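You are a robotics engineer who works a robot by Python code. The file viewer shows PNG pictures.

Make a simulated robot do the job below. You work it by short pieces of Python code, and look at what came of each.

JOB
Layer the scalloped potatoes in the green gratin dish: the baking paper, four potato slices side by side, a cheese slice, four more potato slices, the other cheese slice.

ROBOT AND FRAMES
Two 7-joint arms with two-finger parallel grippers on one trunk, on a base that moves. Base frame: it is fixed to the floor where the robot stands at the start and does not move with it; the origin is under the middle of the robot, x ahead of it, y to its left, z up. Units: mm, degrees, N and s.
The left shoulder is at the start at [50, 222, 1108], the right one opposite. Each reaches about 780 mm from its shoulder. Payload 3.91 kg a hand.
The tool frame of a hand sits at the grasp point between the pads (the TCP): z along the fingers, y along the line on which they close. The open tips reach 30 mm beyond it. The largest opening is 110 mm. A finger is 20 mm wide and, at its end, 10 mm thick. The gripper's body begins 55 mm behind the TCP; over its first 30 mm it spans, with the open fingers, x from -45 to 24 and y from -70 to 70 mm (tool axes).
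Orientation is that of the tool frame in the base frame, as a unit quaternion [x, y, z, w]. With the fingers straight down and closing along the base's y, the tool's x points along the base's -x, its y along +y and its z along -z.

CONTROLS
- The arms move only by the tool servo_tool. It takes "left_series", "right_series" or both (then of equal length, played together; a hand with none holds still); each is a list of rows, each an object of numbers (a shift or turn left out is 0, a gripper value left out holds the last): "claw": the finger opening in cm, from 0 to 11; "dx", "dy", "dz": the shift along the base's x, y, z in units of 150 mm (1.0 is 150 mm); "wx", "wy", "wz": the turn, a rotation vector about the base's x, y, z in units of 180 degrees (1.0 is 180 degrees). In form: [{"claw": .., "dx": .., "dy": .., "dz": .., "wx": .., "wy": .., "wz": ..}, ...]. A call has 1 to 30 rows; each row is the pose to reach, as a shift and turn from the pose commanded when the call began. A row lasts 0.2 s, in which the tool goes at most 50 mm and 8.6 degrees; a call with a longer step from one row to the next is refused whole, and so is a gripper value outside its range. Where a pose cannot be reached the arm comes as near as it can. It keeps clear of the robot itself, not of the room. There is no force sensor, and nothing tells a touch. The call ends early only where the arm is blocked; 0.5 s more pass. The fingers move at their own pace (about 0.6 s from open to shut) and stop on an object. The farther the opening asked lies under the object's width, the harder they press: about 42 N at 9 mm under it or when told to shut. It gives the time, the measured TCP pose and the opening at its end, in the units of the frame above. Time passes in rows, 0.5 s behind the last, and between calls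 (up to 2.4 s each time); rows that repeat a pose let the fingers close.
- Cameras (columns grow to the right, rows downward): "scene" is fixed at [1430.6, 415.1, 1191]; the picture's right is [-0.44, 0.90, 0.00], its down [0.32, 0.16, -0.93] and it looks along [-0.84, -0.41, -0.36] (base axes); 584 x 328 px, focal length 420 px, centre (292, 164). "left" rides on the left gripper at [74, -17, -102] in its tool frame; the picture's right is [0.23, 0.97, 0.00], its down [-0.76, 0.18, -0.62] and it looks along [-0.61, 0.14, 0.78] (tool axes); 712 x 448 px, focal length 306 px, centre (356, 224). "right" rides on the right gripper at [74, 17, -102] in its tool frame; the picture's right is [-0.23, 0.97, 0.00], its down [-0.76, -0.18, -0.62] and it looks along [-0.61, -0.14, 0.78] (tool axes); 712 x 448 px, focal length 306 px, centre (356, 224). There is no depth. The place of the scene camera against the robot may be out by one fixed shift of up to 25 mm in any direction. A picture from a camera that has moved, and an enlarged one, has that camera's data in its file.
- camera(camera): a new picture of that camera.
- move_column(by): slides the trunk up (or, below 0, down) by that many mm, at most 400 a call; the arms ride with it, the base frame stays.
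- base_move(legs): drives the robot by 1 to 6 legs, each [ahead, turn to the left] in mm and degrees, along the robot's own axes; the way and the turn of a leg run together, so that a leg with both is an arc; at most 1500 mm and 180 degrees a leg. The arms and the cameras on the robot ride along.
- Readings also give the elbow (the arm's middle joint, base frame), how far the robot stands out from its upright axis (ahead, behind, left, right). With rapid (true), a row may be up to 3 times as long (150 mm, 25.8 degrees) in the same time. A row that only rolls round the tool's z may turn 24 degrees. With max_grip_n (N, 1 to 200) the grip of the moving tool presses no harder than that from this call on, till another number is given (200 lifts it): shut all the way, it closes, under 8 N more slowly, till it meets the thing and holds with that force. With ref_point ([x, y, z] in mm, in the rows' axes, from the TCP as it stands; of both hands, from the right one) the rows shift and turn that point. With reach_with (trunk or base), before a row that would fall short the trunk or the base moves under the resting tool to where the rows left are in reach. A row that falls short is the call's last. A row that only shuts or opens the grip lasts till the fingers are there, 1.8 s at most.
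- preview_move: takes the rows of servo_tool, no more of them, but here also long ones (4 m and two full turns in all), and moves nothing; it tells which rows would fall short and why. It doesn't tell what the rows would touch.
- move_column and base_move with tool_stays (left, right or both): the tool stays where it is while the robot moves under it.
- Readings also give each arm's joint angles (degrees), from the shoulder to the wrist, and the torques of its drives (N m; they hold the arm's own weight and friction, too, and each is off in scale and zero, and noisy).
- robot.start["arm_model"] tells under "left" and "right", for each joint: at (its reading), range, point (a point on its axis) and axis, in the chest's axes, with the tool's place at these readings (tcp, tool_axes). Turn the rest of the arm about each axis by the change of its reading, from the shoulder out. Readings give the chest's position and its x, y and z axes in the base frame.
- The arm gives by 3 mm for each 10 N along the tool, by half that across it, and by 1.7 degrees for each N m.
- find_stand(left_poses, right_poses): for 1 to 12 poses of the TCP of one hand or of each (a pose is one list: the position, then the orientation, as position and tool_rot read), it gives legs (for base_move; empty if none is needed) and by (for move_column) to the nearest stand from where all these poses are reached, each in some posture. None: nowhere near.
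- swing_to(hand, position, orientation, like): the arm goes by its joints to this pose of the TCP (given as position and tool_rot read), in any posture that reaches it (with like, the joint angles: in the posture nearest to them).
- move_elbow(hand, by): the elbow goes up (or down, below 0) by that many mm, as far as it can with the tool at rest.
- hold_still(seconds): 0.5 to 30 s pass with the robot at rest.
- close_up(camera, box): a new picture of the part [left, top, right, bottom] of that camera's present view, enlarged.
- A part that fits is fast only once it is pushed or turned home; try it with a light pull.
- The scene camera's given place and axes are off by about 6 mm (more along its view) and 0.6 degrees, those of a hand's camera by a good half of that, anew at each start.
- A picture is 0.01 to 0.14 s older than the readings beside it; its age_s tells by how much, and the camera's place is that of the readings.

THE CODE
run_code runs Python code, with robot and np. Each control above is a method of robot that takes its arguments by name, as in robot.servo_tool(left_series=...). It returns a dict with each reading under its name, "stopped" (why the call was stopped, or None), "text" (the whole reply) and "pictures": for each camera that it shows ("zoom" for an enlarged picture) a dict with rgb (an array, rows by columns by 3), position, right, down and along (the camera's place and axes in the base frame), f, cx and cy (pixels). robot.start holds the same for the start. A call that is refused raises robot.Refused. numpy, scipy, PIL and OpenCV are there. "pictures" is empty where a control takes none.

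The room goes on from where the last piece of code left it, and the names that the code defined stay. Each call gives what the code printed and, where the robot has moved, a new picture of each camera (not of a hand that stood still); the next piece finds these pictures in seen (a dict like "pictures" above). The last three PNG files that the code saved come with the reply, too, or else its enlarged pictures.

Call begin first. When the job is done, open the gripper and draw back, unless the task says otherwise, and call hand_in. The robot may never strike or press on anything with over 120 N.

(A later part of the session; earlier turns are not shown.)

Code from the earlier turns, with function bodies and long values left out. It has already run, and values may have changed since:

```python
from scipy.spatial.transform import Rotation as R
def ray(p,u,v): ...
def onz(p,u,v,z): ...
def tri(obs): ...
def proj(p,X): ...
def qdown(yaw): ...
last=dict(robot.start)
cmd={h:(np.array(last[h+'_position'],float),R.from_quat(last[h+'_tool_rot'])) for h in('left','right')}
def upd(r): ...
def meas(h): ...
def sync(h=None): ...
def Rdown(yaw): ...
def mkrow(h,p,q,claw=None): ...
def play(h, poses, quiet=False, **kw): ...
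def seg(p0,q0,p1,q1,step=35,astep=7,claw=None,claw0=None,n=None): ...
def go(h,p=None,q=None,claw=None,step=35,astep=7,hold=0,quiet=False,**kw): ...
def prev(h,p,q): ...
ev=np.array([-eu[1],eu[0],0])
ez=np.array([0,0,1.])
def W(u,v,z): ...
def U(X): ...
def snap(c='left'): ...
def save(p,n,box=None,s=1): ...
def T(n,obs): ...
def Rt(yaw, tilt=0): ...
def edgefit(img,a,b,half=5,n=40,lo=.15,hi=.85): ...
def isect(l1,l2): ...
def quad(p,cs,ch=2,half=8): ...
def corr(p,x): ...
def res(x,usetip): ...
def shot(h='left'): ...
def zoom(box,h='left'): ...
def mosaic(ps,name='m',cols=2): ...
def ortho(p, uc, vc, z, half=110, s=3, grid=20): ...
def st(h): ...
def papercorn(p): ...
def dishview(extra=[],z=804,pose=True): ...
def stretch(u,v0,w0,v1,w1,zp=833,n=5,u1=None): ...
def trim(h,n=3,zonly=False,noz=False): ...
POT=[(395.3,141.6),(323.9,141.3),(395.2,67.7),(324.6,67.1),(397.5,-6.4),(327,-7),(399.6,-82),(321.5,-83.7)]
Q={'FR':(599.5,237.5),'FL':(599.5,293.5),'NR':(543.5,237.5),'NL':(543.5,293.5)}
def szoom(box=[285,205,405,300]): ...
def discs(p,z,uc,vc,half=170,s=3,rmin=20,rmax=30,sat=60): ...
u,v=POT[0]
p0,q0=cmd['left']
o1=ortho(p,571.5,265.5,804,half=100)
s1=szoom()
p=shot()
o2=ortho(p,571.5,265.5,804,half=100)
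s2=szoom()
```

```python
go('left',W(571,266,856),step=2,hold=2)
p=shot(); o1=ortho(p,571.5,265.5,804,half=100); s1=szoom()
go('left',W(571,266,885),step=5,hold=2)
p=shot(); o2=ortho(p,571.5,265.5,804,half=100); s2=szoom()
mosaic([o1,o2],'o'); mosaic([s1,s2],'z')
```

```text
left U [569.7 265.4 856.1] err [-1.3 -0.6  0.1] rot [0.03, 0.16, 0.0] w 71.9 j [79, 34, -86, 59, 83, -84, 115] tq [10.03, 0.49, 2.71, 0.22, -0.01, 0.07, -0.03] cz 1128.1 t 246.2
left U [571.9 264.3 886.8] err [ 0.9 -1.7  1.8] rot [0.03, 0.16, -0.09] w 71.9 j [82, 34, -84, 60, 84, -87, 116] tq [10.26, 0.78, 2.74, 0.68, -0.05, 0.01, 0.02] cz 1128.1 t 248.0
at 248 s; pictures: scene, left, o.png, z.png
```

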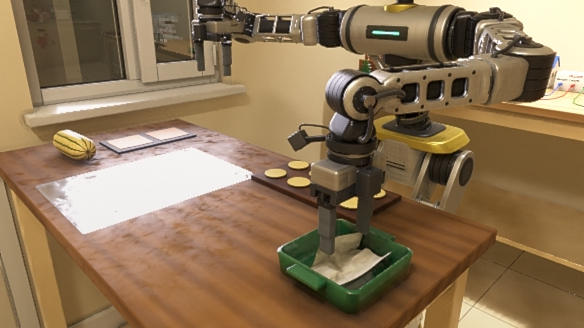

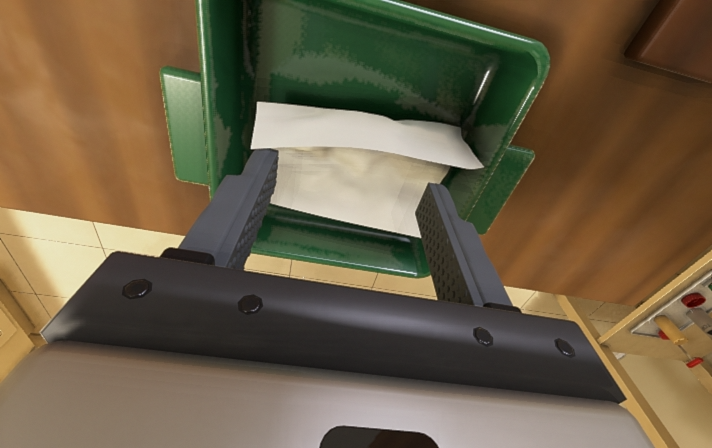

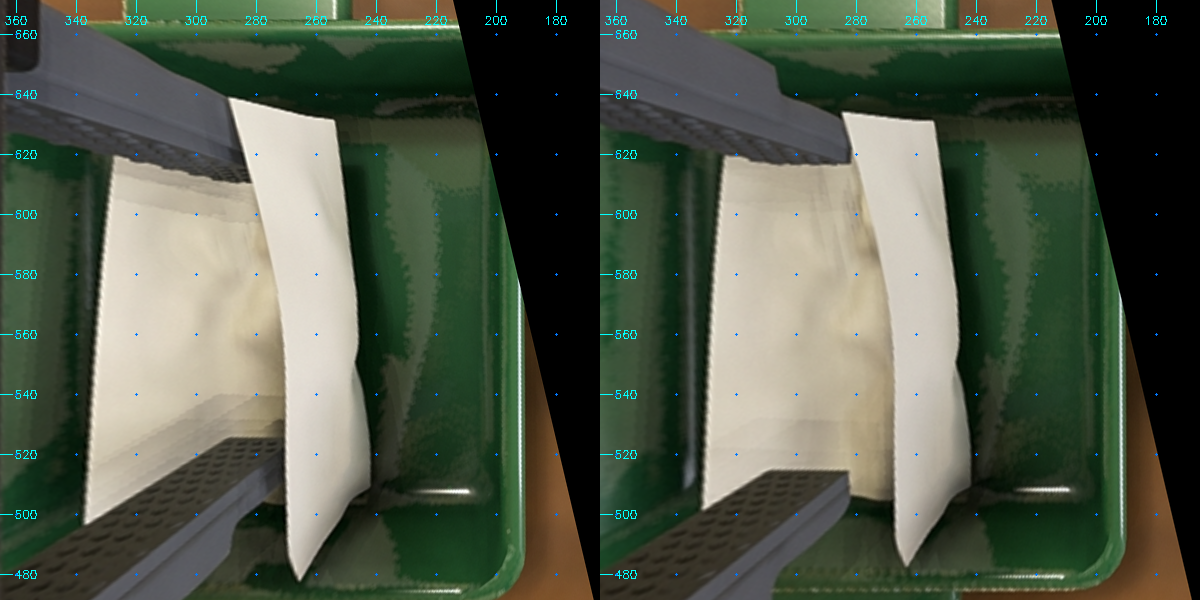

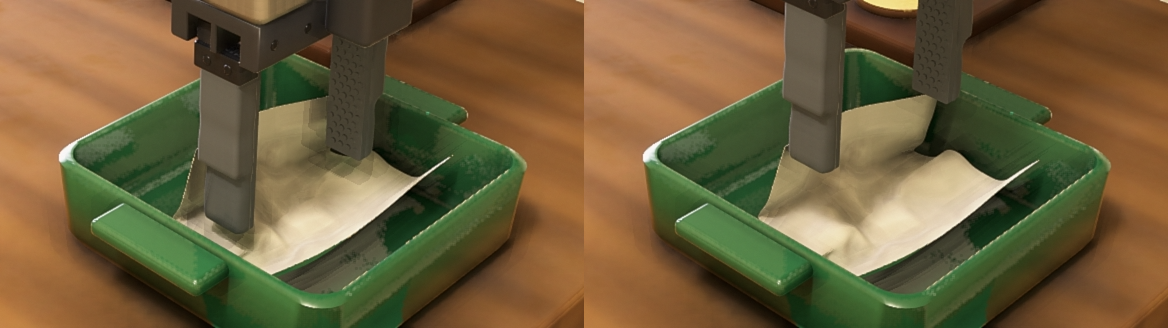

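```python
p=dishview()
a=zoom([220,10,520,280]); mosaic([a],'m',1)
```

```text
at 251 s; pictures: scene, left, o.png, z.png, m.png
```

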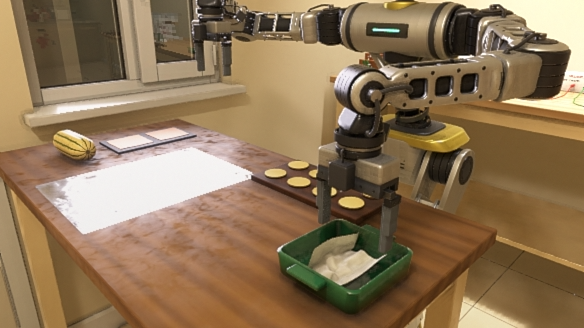

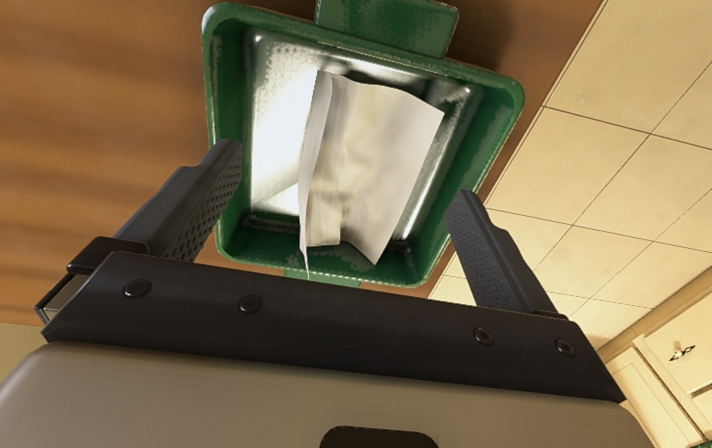

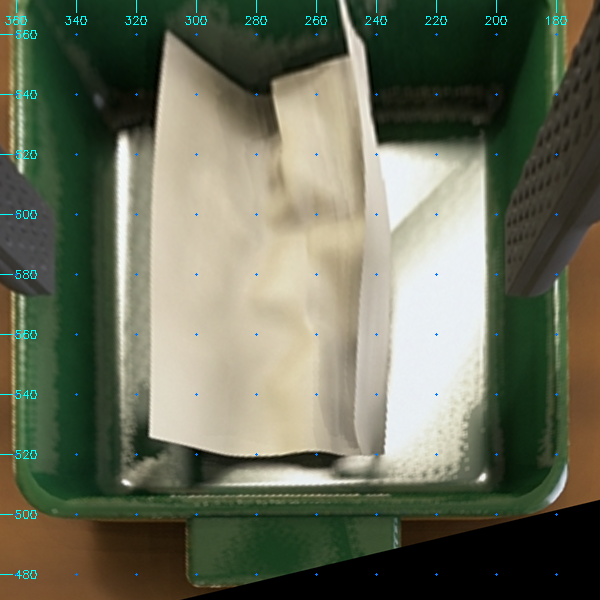

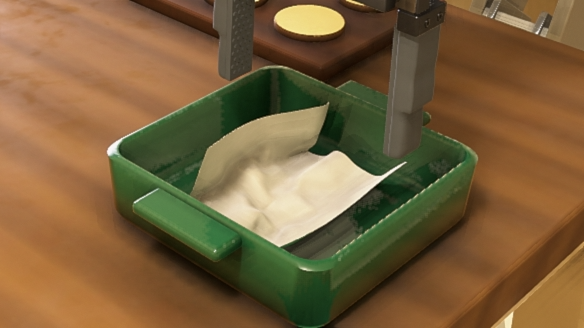

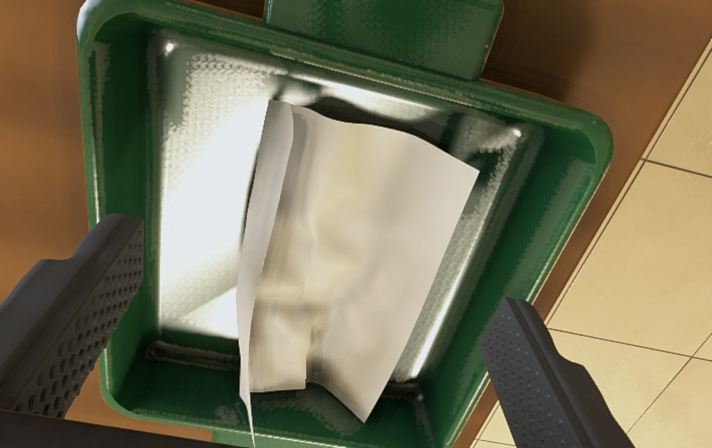

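```python
go('left',W(571,266,890),Rt(0),claw=0,step=12,hold=4,quiet=True)
go('left',W(571,266,849),step=5,hold=1)
p0,q0=cmd['left']
play('left',[(p0,q0,w) for w in (8,15,22,29,36,43,50)])
p=shot(); o1=ortho(p,571.5,265.5,804,half=100); s1=szoom()
mosaic([o1,s1],'o')
```

```text
left U [572.1 263.9 850. ] err [ 1.1 -2.1  1. ] rot [0.02, 0.11, 0.12] w 0.1 j [79, 33, -87, 58, 83, -83, 25] tq [10.14, 0.34, 2.66, 0.47, -0.08, 0.12, -0.02] cz 1129.1 t 254.7
left U [572.2 263.8 850.1] err [ 1.2 -2.2  1.1] rot [0.02, 0.11, 0.12] w 50.1 j [79, 33, -87, 58, 83, -83, 25] tq [10.08, 0.64, 2.61, 0.49, -0.01, 0.0, 0.0] cz 1129.1 t 257.7
at 258 s; pictures: scene, left, o.png
```

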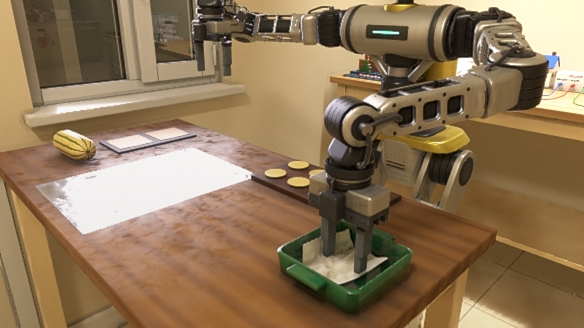

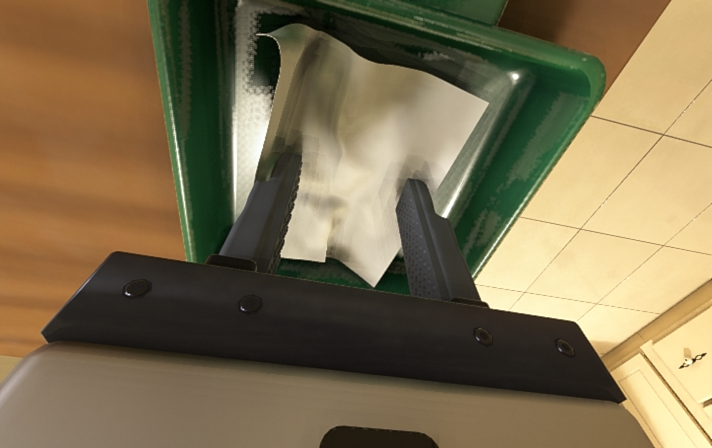

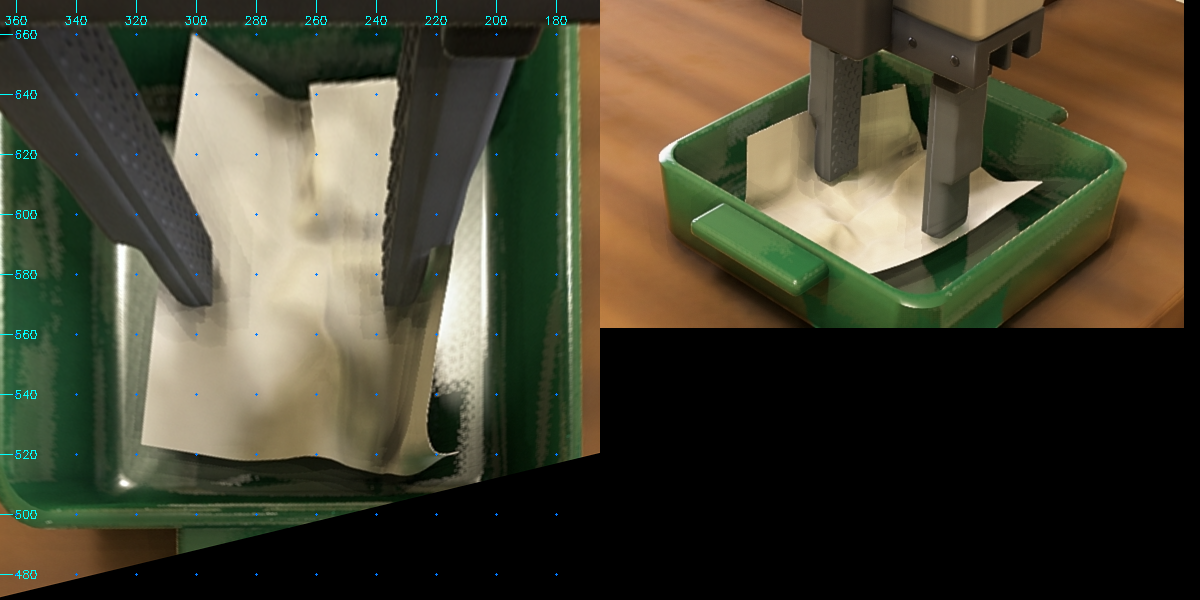

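```python
def Rroll(yaw,phi): # phi>0: the +y (left) finger is lower
    q=Rt(yaw); ax=q.apply([1,0,0]); q2=R.from_rotvec(ax*np.radians(phi))*q
    return q2 if q2.apply([0,1,0])[2]*phi<=0 else R.from_rotvec(-ax*np.radians(phi))*q
def pinpose(u,v,z,w,phi,yaw=0,side=1):
    q=Rroll(yaw,phi); return (W(u,v,z)-q.apply([0,side*(w/2+9),30]),q,w)
ps=[pinpose(571,300,z,50,phi) for z,phi in [(816,3),(813,6),(810,9),(807.5,12),(805,14),(804.5,14)]]
play('left',ps)
p=shot(); o1=ortho(p,571.5,265.5,804,half=100); s1=szoom()
ps=[pinpose(571,v,804.5,w,phi) for v,w,phi in [(302,54,13),(304,58,12),(306,62,10.5),(307,66,9),(307,66,9)]]
play('left',ps)
p=shot(); o2=ortho(p,571.5,265.5,804,half=100); s2=szoom()
mosaic([o1,o2],'o'); mosaic([s1,s2],'z')
```

```text
left U [571.1 273.6 844.3] err [ 0.1 -0.6  2.5] rot [0.13, 0.01, 0.09] w 49.7 j [75, 37, -82, 54, 94, -79, 15] tq [9.46, 1.52, 2.29, 0.89, 0.11, 0.05, 0.05] cz 1130.0 t 259.2
left U [571.1 272.3 843. ] err [0.1 2.1 2.3] rot [0.14, -0.07, 0.06] w 65.6 j [76, 36, -84, 56, 90, -79, 19] tq [9.34, 0.25, 2.13, 0.89, 0.09, 0.12, 0.06] cz 1129.9 t 260.6
at 261 s; pictures: scene, left, o.png, z.png
```

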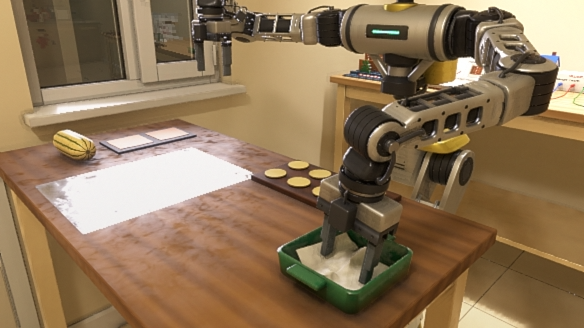

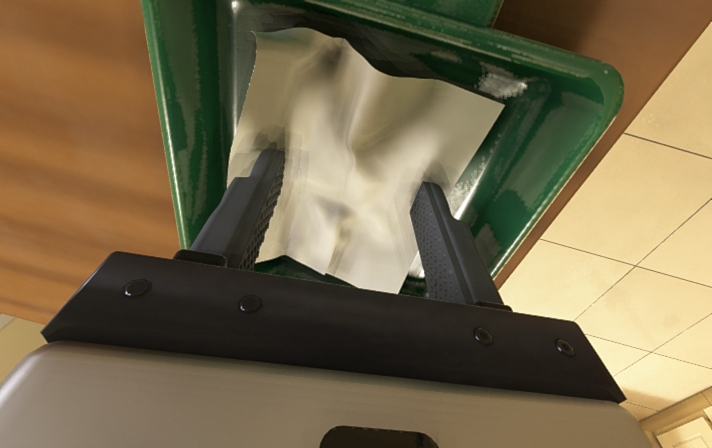

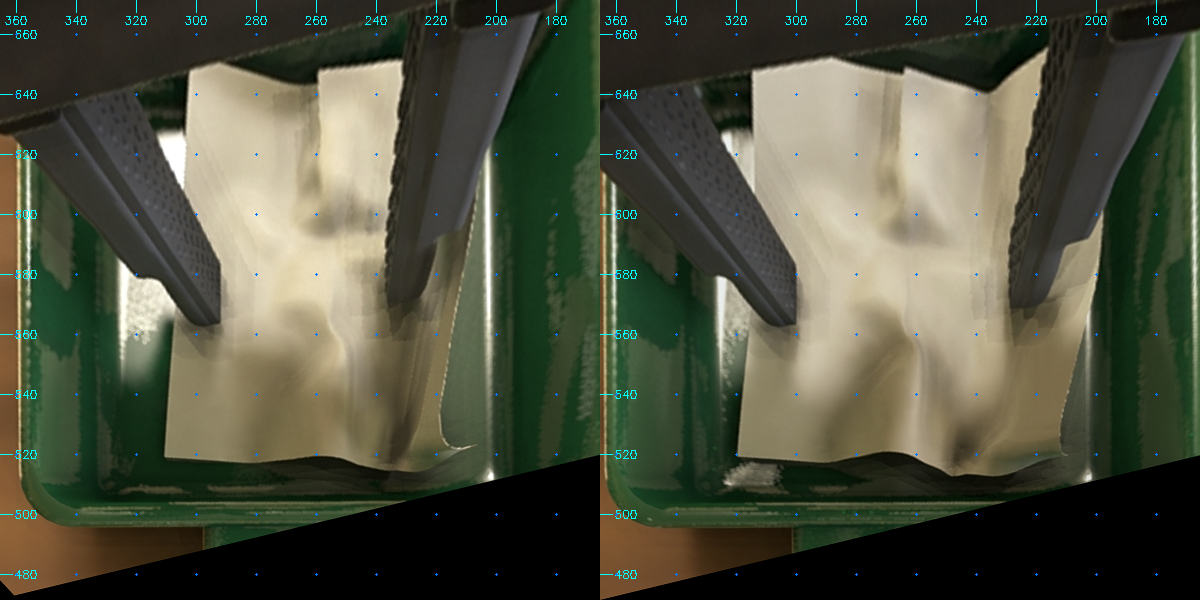

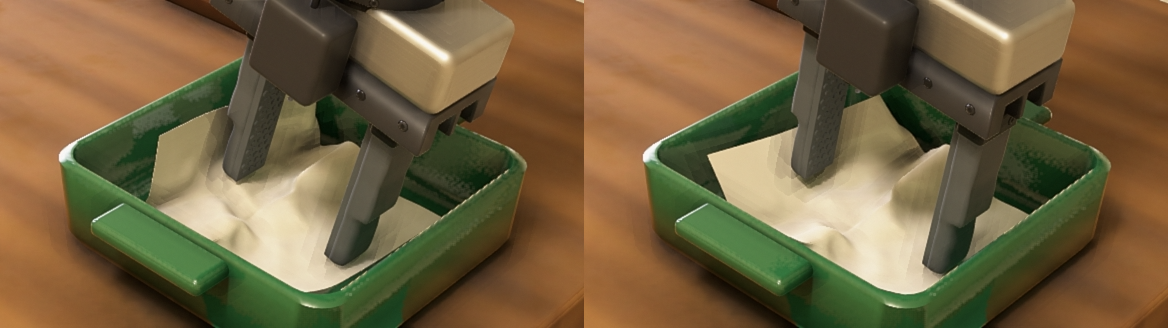

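```python
ps=[pinpose(571,v,804.5,w,phi,yaw) for v,w,phi,yaw in [(309,70,8,.5),(311,74,7,1),(313,77,5.5,1.5),(313,77,4,2),(313,77,2.5,2),(313,77,1,2),(313,77,0,2),(313,77,0,2)]]
play('left',ps)
p=shot(); o2=ortho(p,571.5,265.5,804,half=100); s2=szoom()
mosaic([o2,s2],'o')
```

```text
left U [572.2 266.  837.2] err [-0.4  0.4  2.7] rot [0.0, 0.0, -0.02] w 76.6 j [78, 33, -88, 57, 84, -81, 27] tq [9.35, 0.13, 2.06, 0.62, -0.17, -0.04, 0.04] cz 1130.0 t 262.4
at 263 s; pictures: scene, left, o.png
```

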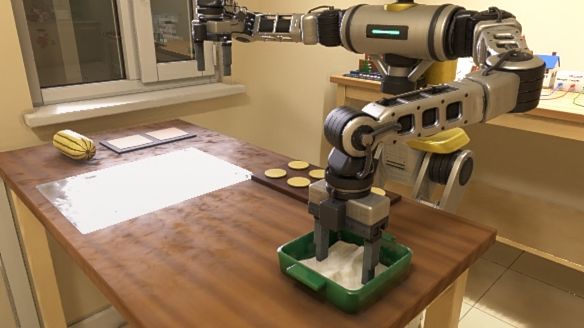

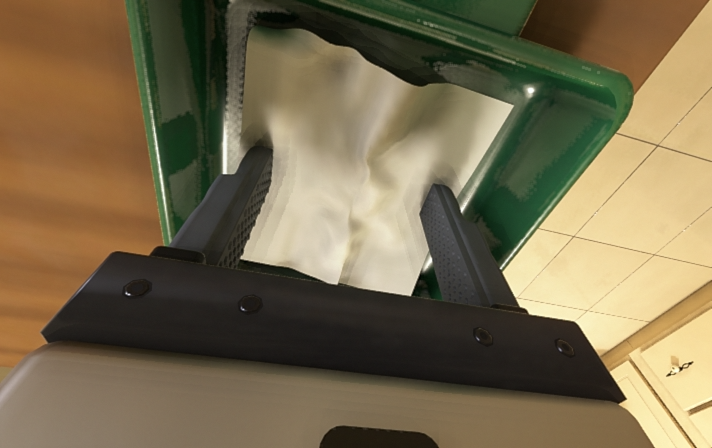

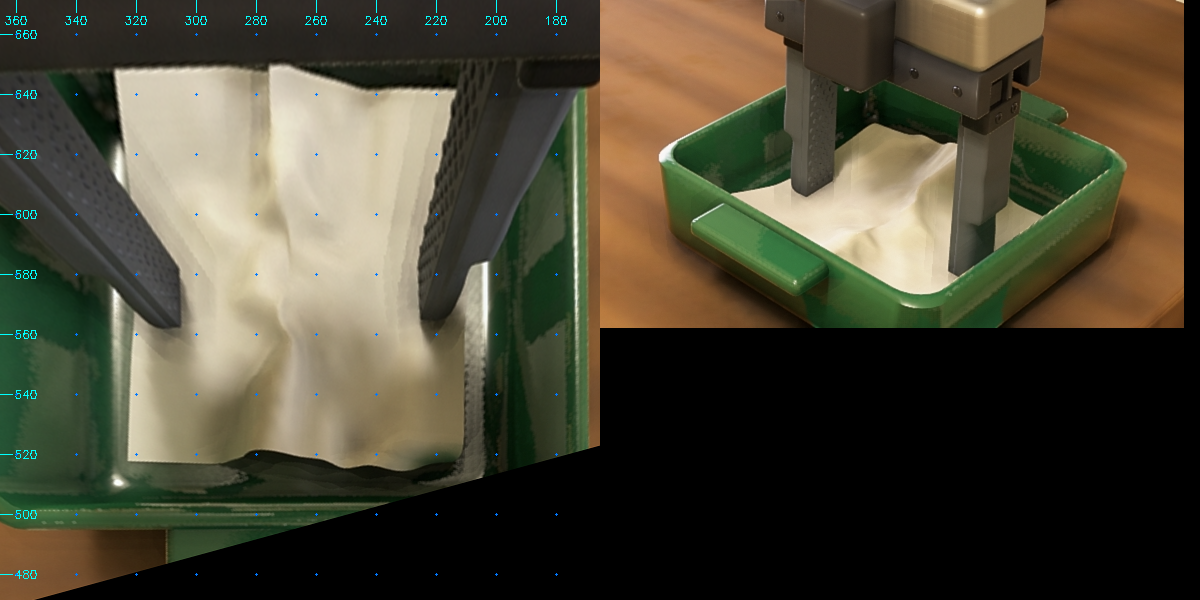

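```python
p0,q0=cmd['left']
play('left',[(p0-ev*1,q0,81),(p0-ev*1,q0,81)]+[(p0-ev*1,q0,None)]*10)
go('left',p0+ez*35,step=4,quiet=True)
p=dishview()
```

```text
left U [572.7 265.1 836.3] err [0.  0.5 1.8] rot [-0.11, 0.02, -0.13] w 80.7 j [78, 33, -88, 57, 84, -81, 26] tq [9.29, 0.42, 2.32, 0.48, -0.01, 0.11, 0.0] cz 1129.9 t 265.3
at 269 s; pictures: scene, left, o.png, z.png
```

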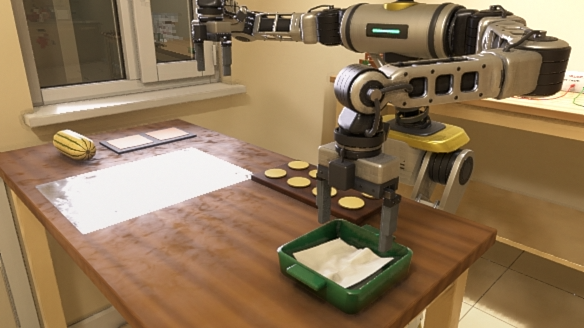

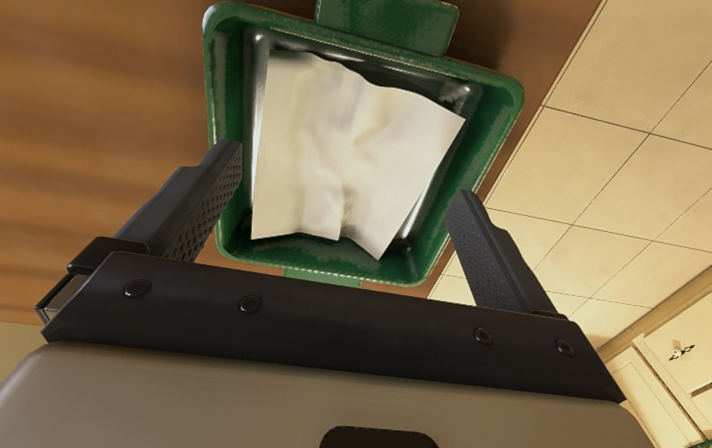

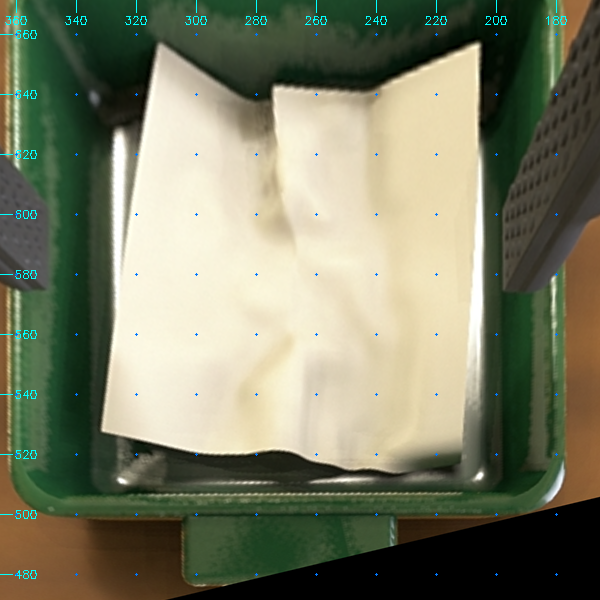

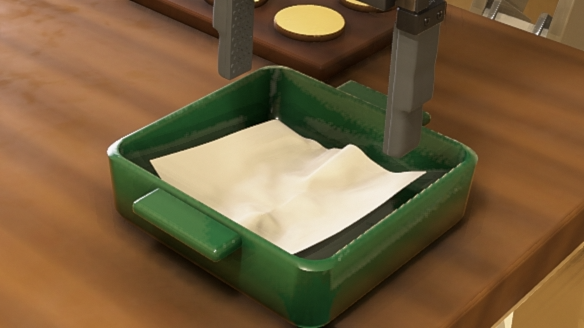

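```python
def smooth(u,v0,w0,v1,w1,w2,u1=None,yaw0=0,yaw1=0):
    u1=u if u1 is None else u1
    go('left',W(u,v0,875),Rt(yaw0),claw=w0,step=12,hold=2,quiet=True)
    go('left',W(u,v0,855),step=6,quiet=True)
    p0,q0=cmd['left']
    play('left',seg(p0,q0,W(u,v0,835),q0,claw=w1,claw0=w0,n=8)+[(W(u,v0,834),q0,w1)],quiet=True)
    p0,q0=cmd['left']
    play('left',seg(p0,q0,W(u1,v1,834),Rt(yaw1),claw=w2,claw0=w1,n=2)+[(W(u1,v1,834),Rt(yaw1),None)]*5)
    p=shot(); o=ortho(p,571.5,265.5,804,half=100); z1=szoom()
    go('left',W(u1,v1,868),step=5,quiet=True)
    return o,z1
o1,z1=smooth(612,262,58,265,72,78,u1=610)
p=dishview([o1,z1])
```

```text
left U [610.1 262.8 834.9] err [ 0.1 -2.2  0.9] rot [-0.02, -0.11, 0.0] w 77.9 j [78, 21, -85, 34, 83, -81, 13] tq [9.57, 0.58, 1.18, 0.5, -0.09, -0.09, -0.03] cz 1131.4 t 274.7
at 278 s; pictures: scene, o.png, z.png
```

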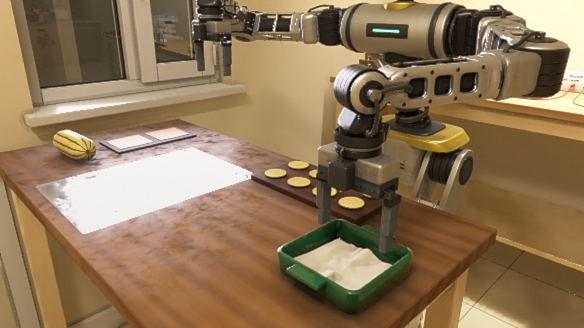

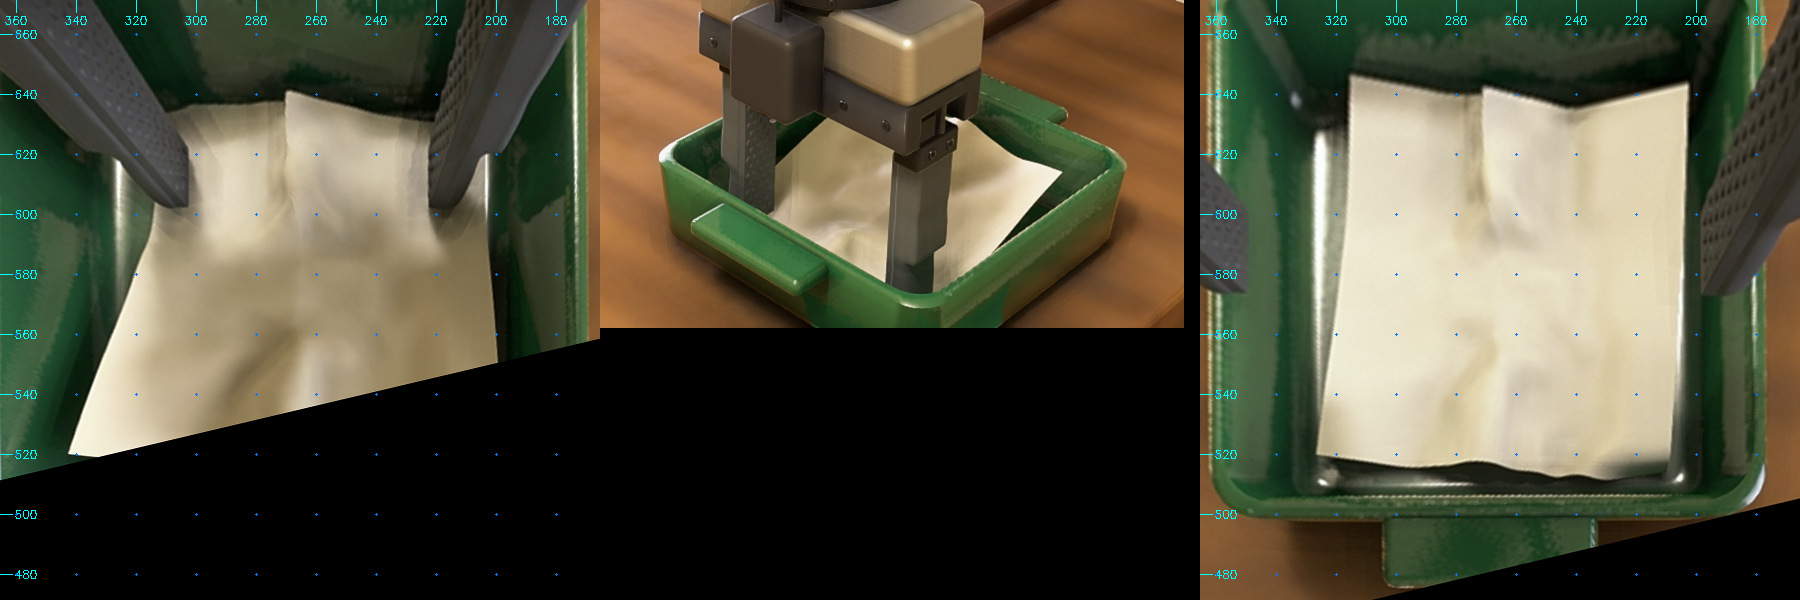

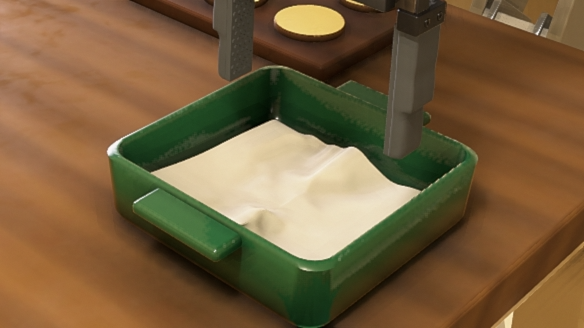

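```python
o1,z1=smooth(540,267,62,267,68,72,u1=538,yaw0=-3,yaw1=0.3)
p=dishview([o1,z1])
```

```text
left U [538.1 267.2 836. ] err [0.1 0.2 2. ] rot [0.15, 0.21, -0.05] w 72.0 j [78, 40, -89, 71, 84, -80, 32] tq [8.49, 0.95, 2.48, 0.44, -0.1, -0.05, -0.01] cz 1128.2 t 284.0
at 287 s; pictures: scene, o.png, z.png
```

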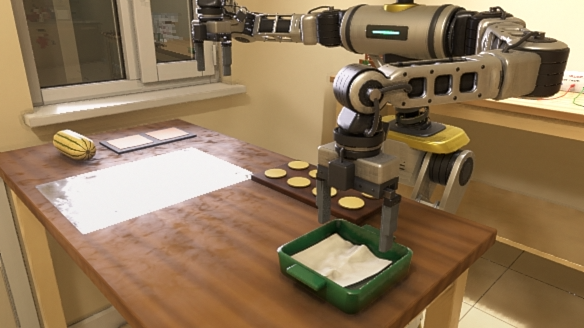

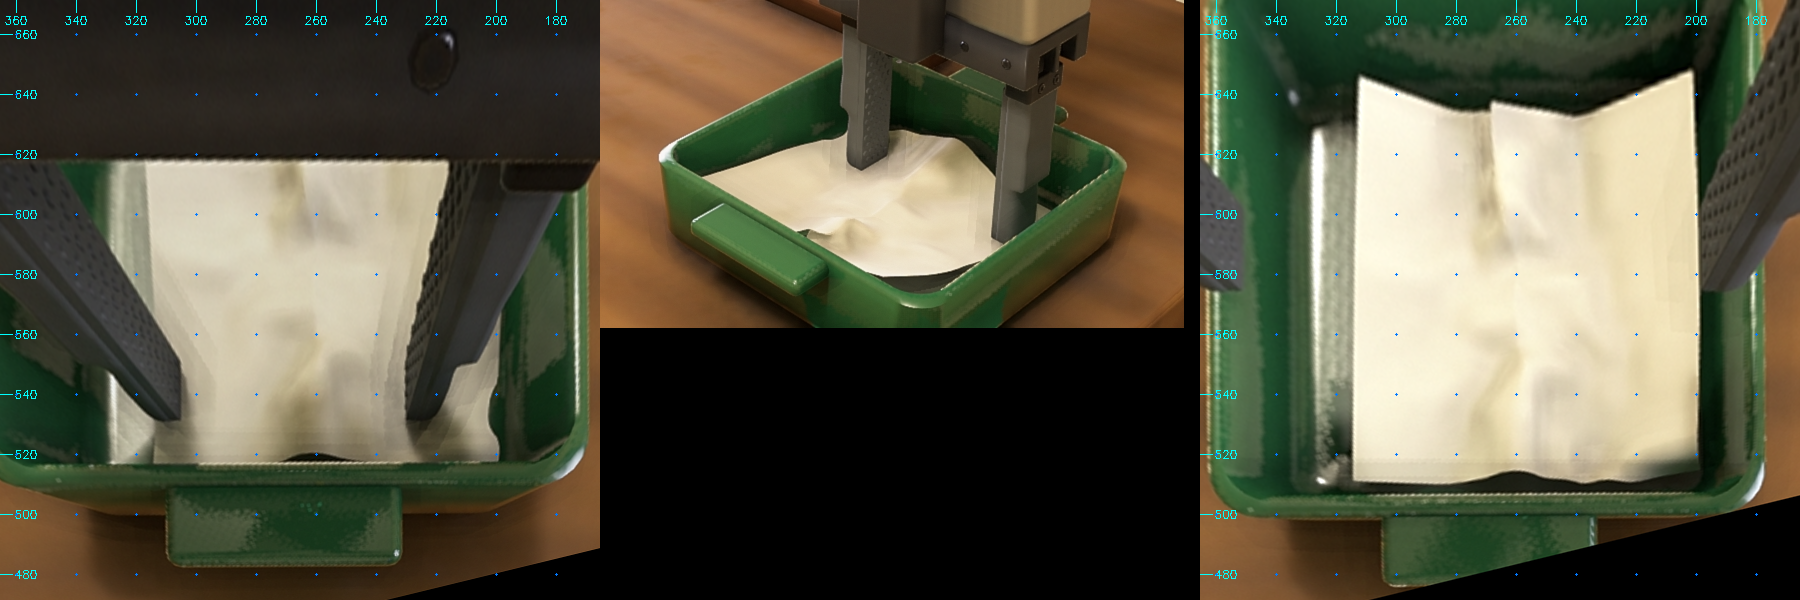

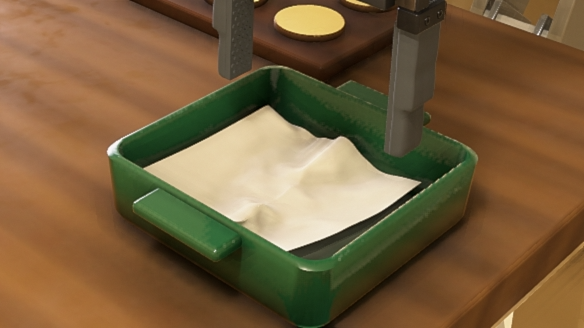

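```python
o1,z1=smooth(598,257,66,266,69,70,u1=598.5)
p=dishview([o1,z1])
```

```text
left U [598.6 265.9 836.3] err [ 0.1 -0.1  2.3] rot [-0.02, -0.11, 0.0] w 69.3 j [79, 26, -89, 43, 86, -80, 18] tq [9.03, 0.62, 1.52, 0.3, -0.03, -0.09, -0.01] cz 1126.5 t 293.3
at 297 s; pictures: scene, o.png, z.png
```

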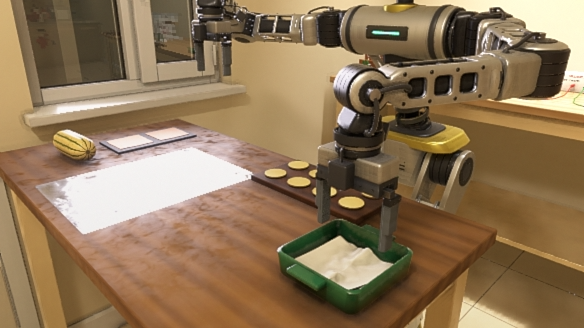

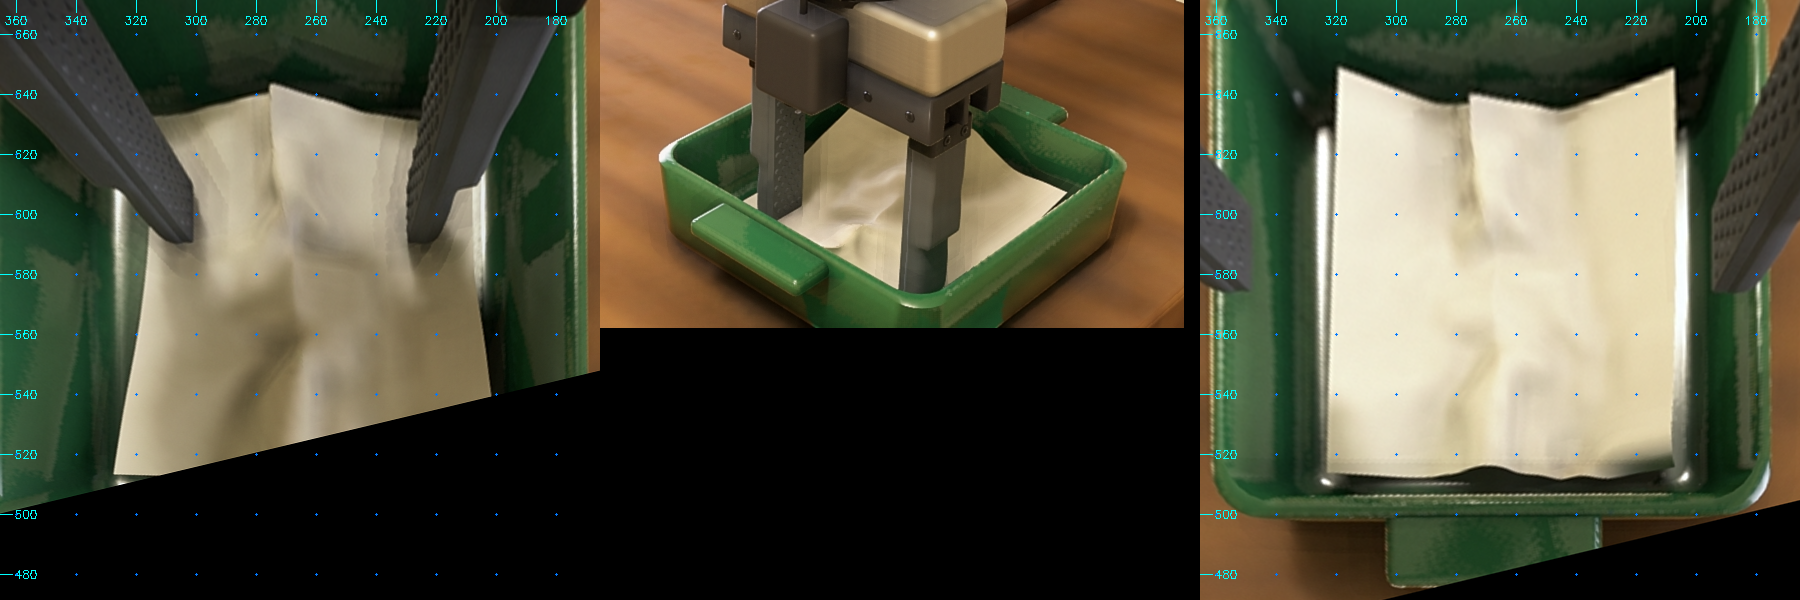

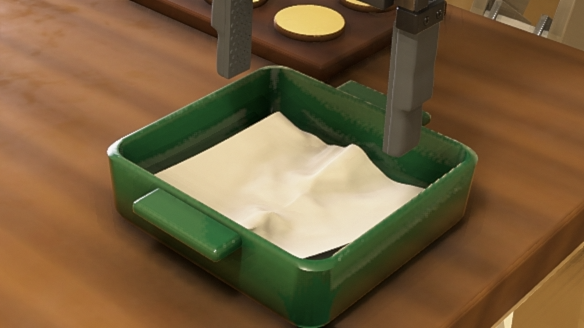

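```python
def nearest(ds,u,v):
    if len(ds)==0: return None
    d=np.hypot(ds[:,0]-u,ds[:,1]-v);k=d.argmin(); return ds[k] if d[k]<12 else None
def pick(i,yaw):
    u,v=POT[i]
    go('left',W(u,v,895),Rt(yaw),claw=63,step=35,quiet=True,max_grip_n=200)
    go('left',W(u,v,864),step=10,hold=1,quiet=True)
    p=shot(); d=nearest(discs(p,818.5,u,v,half=60),u,v); e=U(meas('left')[0])-U(cmd['left'][0]); print('disc',d,'err',e,'w',last['left_width'])
    assert d is not None and np.abs(e).max()<4 and last['left_width']>60
    u,v=(np.array([u,v])+d[:2])/2-e[:2]*.4
    go('left',W(u,v,850),step=5,quiet=True)
    go('left',W(u,v,843.6),step=2.5,hold=1)
    p0,q0=cmd['left']
    play('left',[(p0,q0,0)]*2,max_grip_n=8,quiet=True)
    go('left',W(u,v,856),step=4,quiet=True)
    go('left',W(u,v,897),step=12,hold=1)
    p=shot(); t=U(meas('left')[0]); d=nearest(discs(p,t[2]-25.5,t[0],t[1],half=50),t[0],t[1])
    print('in hand',None if d is None else (d[:2]-t[:2],d[2:]))
    assert 47<last['left_width']<53
    return np.zeros(2) if d is None else d[:2]-t[:2]
def lower(k,off,z1=838.5,zv=809):
    uu,vv=np.array(Q[k])-off
    go('left',W(uu,vv,895),step=28,hold=1,quiet=True)
    go('left',W(uu,vv,z1+26),step=8,hold=1)
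    p=shot(); o0=ortho(p,571.5,265.5,zv,half=100); s0=szoom()
    go('left',W(uu,vv,z1+8),step=3.5,quiet=True)
    go('left',W(uu,vv,z1),step=2,hold=1)
    p=shot(); o1=ortho(p,571.5,265.5,zv,half=100); s1=szoom()
    mosaic([o0,o1],'o'); mosaic([s0,s1],'z')
def release(dz=-1.3,z=808):
    p0,q0=cmd['left']; p0=p0+ez*dz
    go('left',p0,hold=1)
    play('left',[(p0,q0,55)]*2)
    go('left',p0+ez*12,step=3,quiet=True)
    go('left',W(*U(p0)[:2],892),step=10,quiet=True)
    go('left',max_grip_n=200,quiet=True)
    p=dishview(z=z); print(discs(p,z+3,571,265,half=80)); return p
off=pick(0,-45); lower('NL',off)
```

```text
disc [394.8 140.8  48.8  49.9] err [ 0.5 -0.2  1.5] w 62.6
left U [395.4 141.4 842.7] err [ 0.5  0.1 -0.9] rot [0.19, -0.12, 0.12] w 62.7 j [78, 41, -93, 111, 77, -83, 26] tq [7.23, 0.69, 3.05, 0.67, -0.09, 0.1, -0.04] cz 1128.3 t 301.5
left U [393.5 141.3 897.2] err [-1.4  0.1  0.2] rot [0.1, -0.06, 0.12] w 49.6 j [82, 42, -89, 113, 83, -88, 26] tq [7.76, 0.35, 3.29, 0.56, 0.07, 0.0, 0.01] cz 1128.3 t 305.1
in hand None
left U [544.1 292.4 865.9] err [ 0.6 -1.1  1.4] rot [0.1, -0.06, 0.12] w 49.6 j [82, 42, -91, 70, 86, -82, -17] tq [9.45, 0.23, 3.02, 0.26, -0.07, 0.06, 0.01] cz 1127.9 t 308.5
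left U [544.4 291.8 839.3] err [ 0.9 -1.7  0.8] rot [0.1, -0.06, 0.12] w 49.6 j [79, 41, -91, 68, 85, -80, -18] tq [9.04, 0.34, 3.01, 0.15, -0.05, 0.09, 0.04] cz 1127.9 t 311.3
at 311 s; pictures: scene, left, o.png, z.png
```

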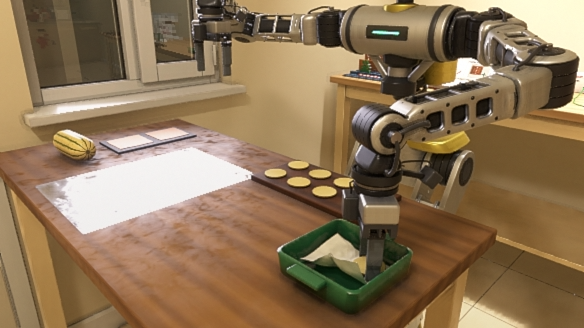

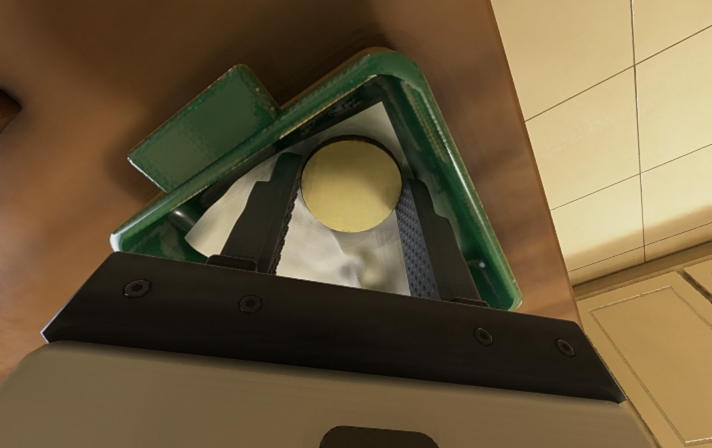

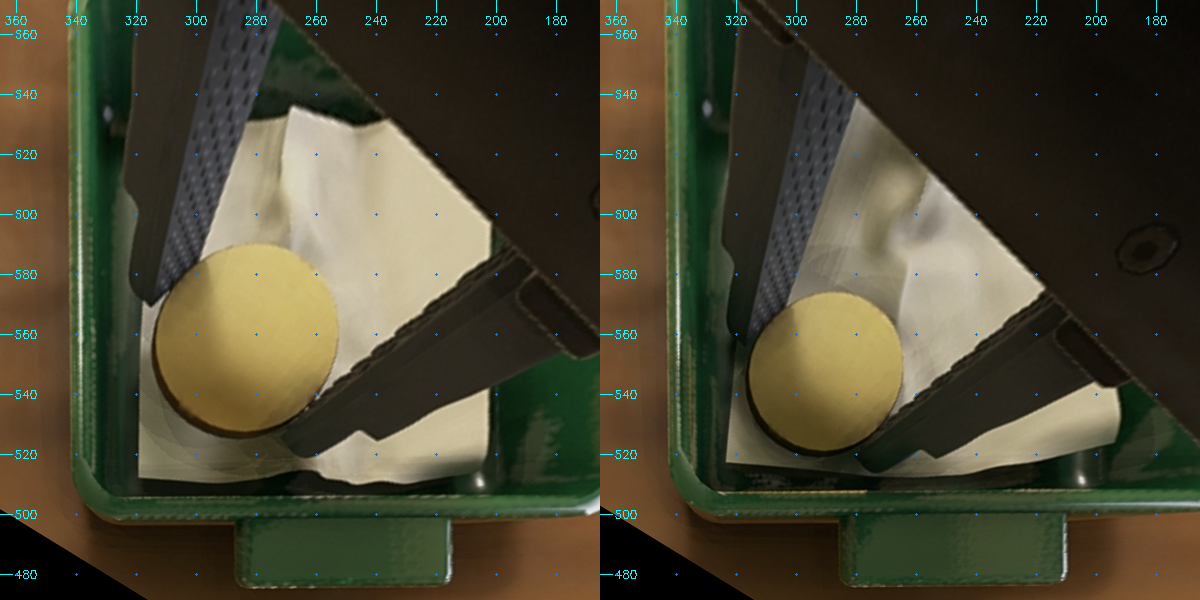

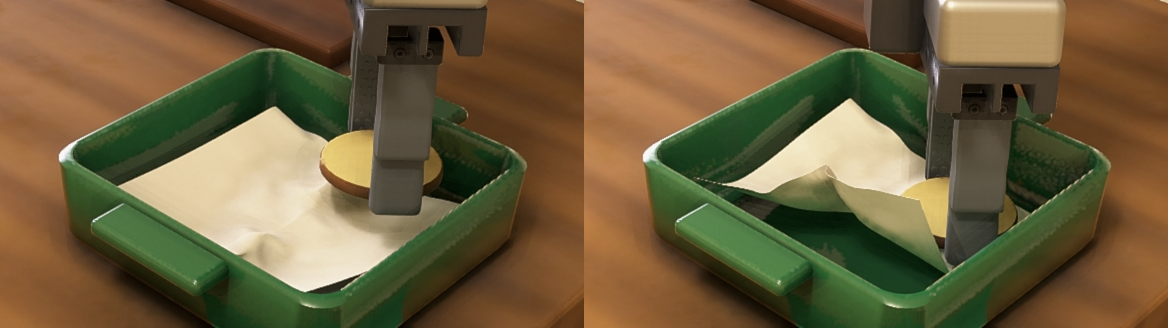

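```python
p=release()
```

```text
left U [544.1 293.3 839.4] err [ 0.6 -0.2  2.2] rot [0.1, -0.06, 0.18] w 49.6 j [79, 41, -91, 68, 85, -80, -18] tq [9.18, 0.42, 2.84, 0.15, -0.05, 0.08, -0.01] cz 1127.9 t 312.4
left U [544.1 293.3 839.3] err [ 0.6 -0.2  2.1] rot [0.1, -0.06, 0.12] w 54.9 j [79, 41, -91, 68, 85, -80, -18] tq [9.47, 0.85, 3.06, 0.42, -0.04, 0.01, -0.01] cz 1127.9 t 313.2
[[545.4 291.9  49.4  52.4]]
at 318 s; pictures: scene, left, o.png, z.png
```

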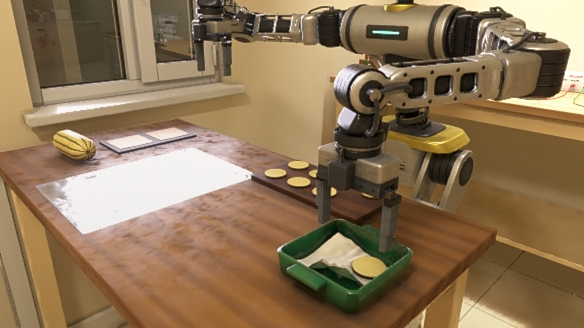

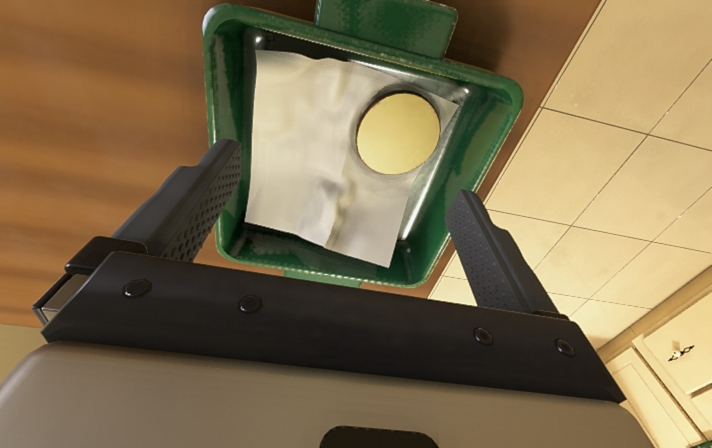

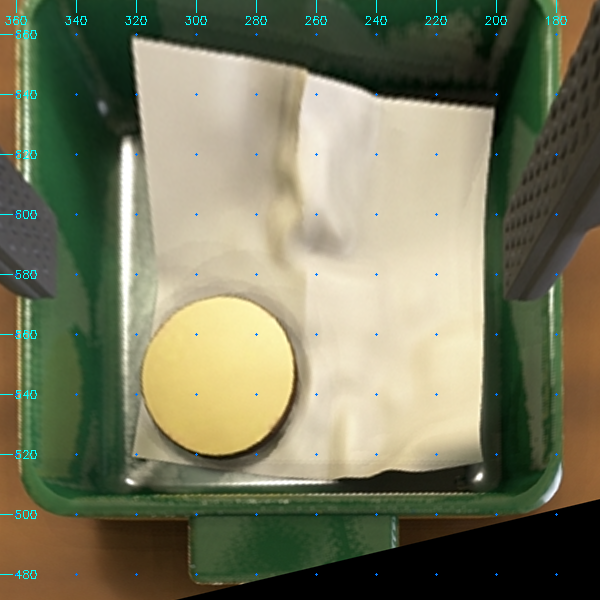

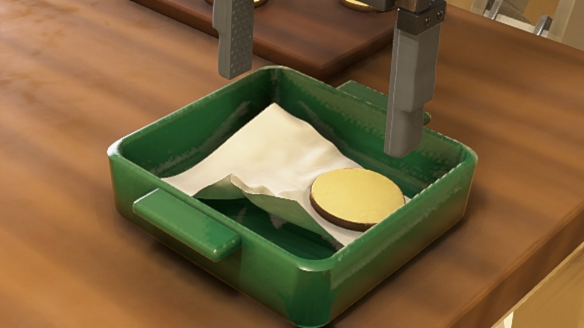

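```python
off=pick(1,-45); lower('FR',np.array([0,1.0]))
```

```text
disc [323.1 139.9  50.2  51.4] err [ 0.9 -0.1  0.6] w 63.3
left U [324.8 139.5 845.5] err [ 1.6 -1.1  1.9] rot [0.35, -0.09, 0.18] w 63.3 j [76, 46, -96, 126, 73, -83, 37] tq [6.46, 0.0, 2.71, 1.21, -0.11, 0.11, -0.04] cz 1129.7 t 323.3
left U [323.5 139.1 898. ] err [ 0.3 -1.6  1. ] rot [0.13, -0.22, 0.02] w 49.4 j [82, 46, -91, 129, 82, -89, 38] tq [6.62, 0.59, 2.73, 0.76, -0.01, 0.04, -0.03] cz 1129.7 t 327.6
in hand (array([-2.4, -0.5]), array([46.8, 50. ]))
left U [600.7 236.3 864.9] err [ 1.2 -0.2  0.4] rot [0.29, -0.18, 0.18] w 49.4 j [81, 24, -87, 46, 84, -84, -23] tq [10.68, -0.04, 2.11, 0.72, -0.09, 0.09, 0.02] cz 1130.9 t 331.6
left U [600.5 235.9 839.8] err [ 1.  -0.6  1.3] rot [0.29, -0.18, 0.02] w 49.4 j [79, 23, -89, 43, 85, -80, -24] tq [10.49, 0.2, 2.04, 0.33, -0.09, 0.13, 0.0] cz 1132.5 t 334.2
at 334 s; pictures: scene, left, o.png, z.png
```

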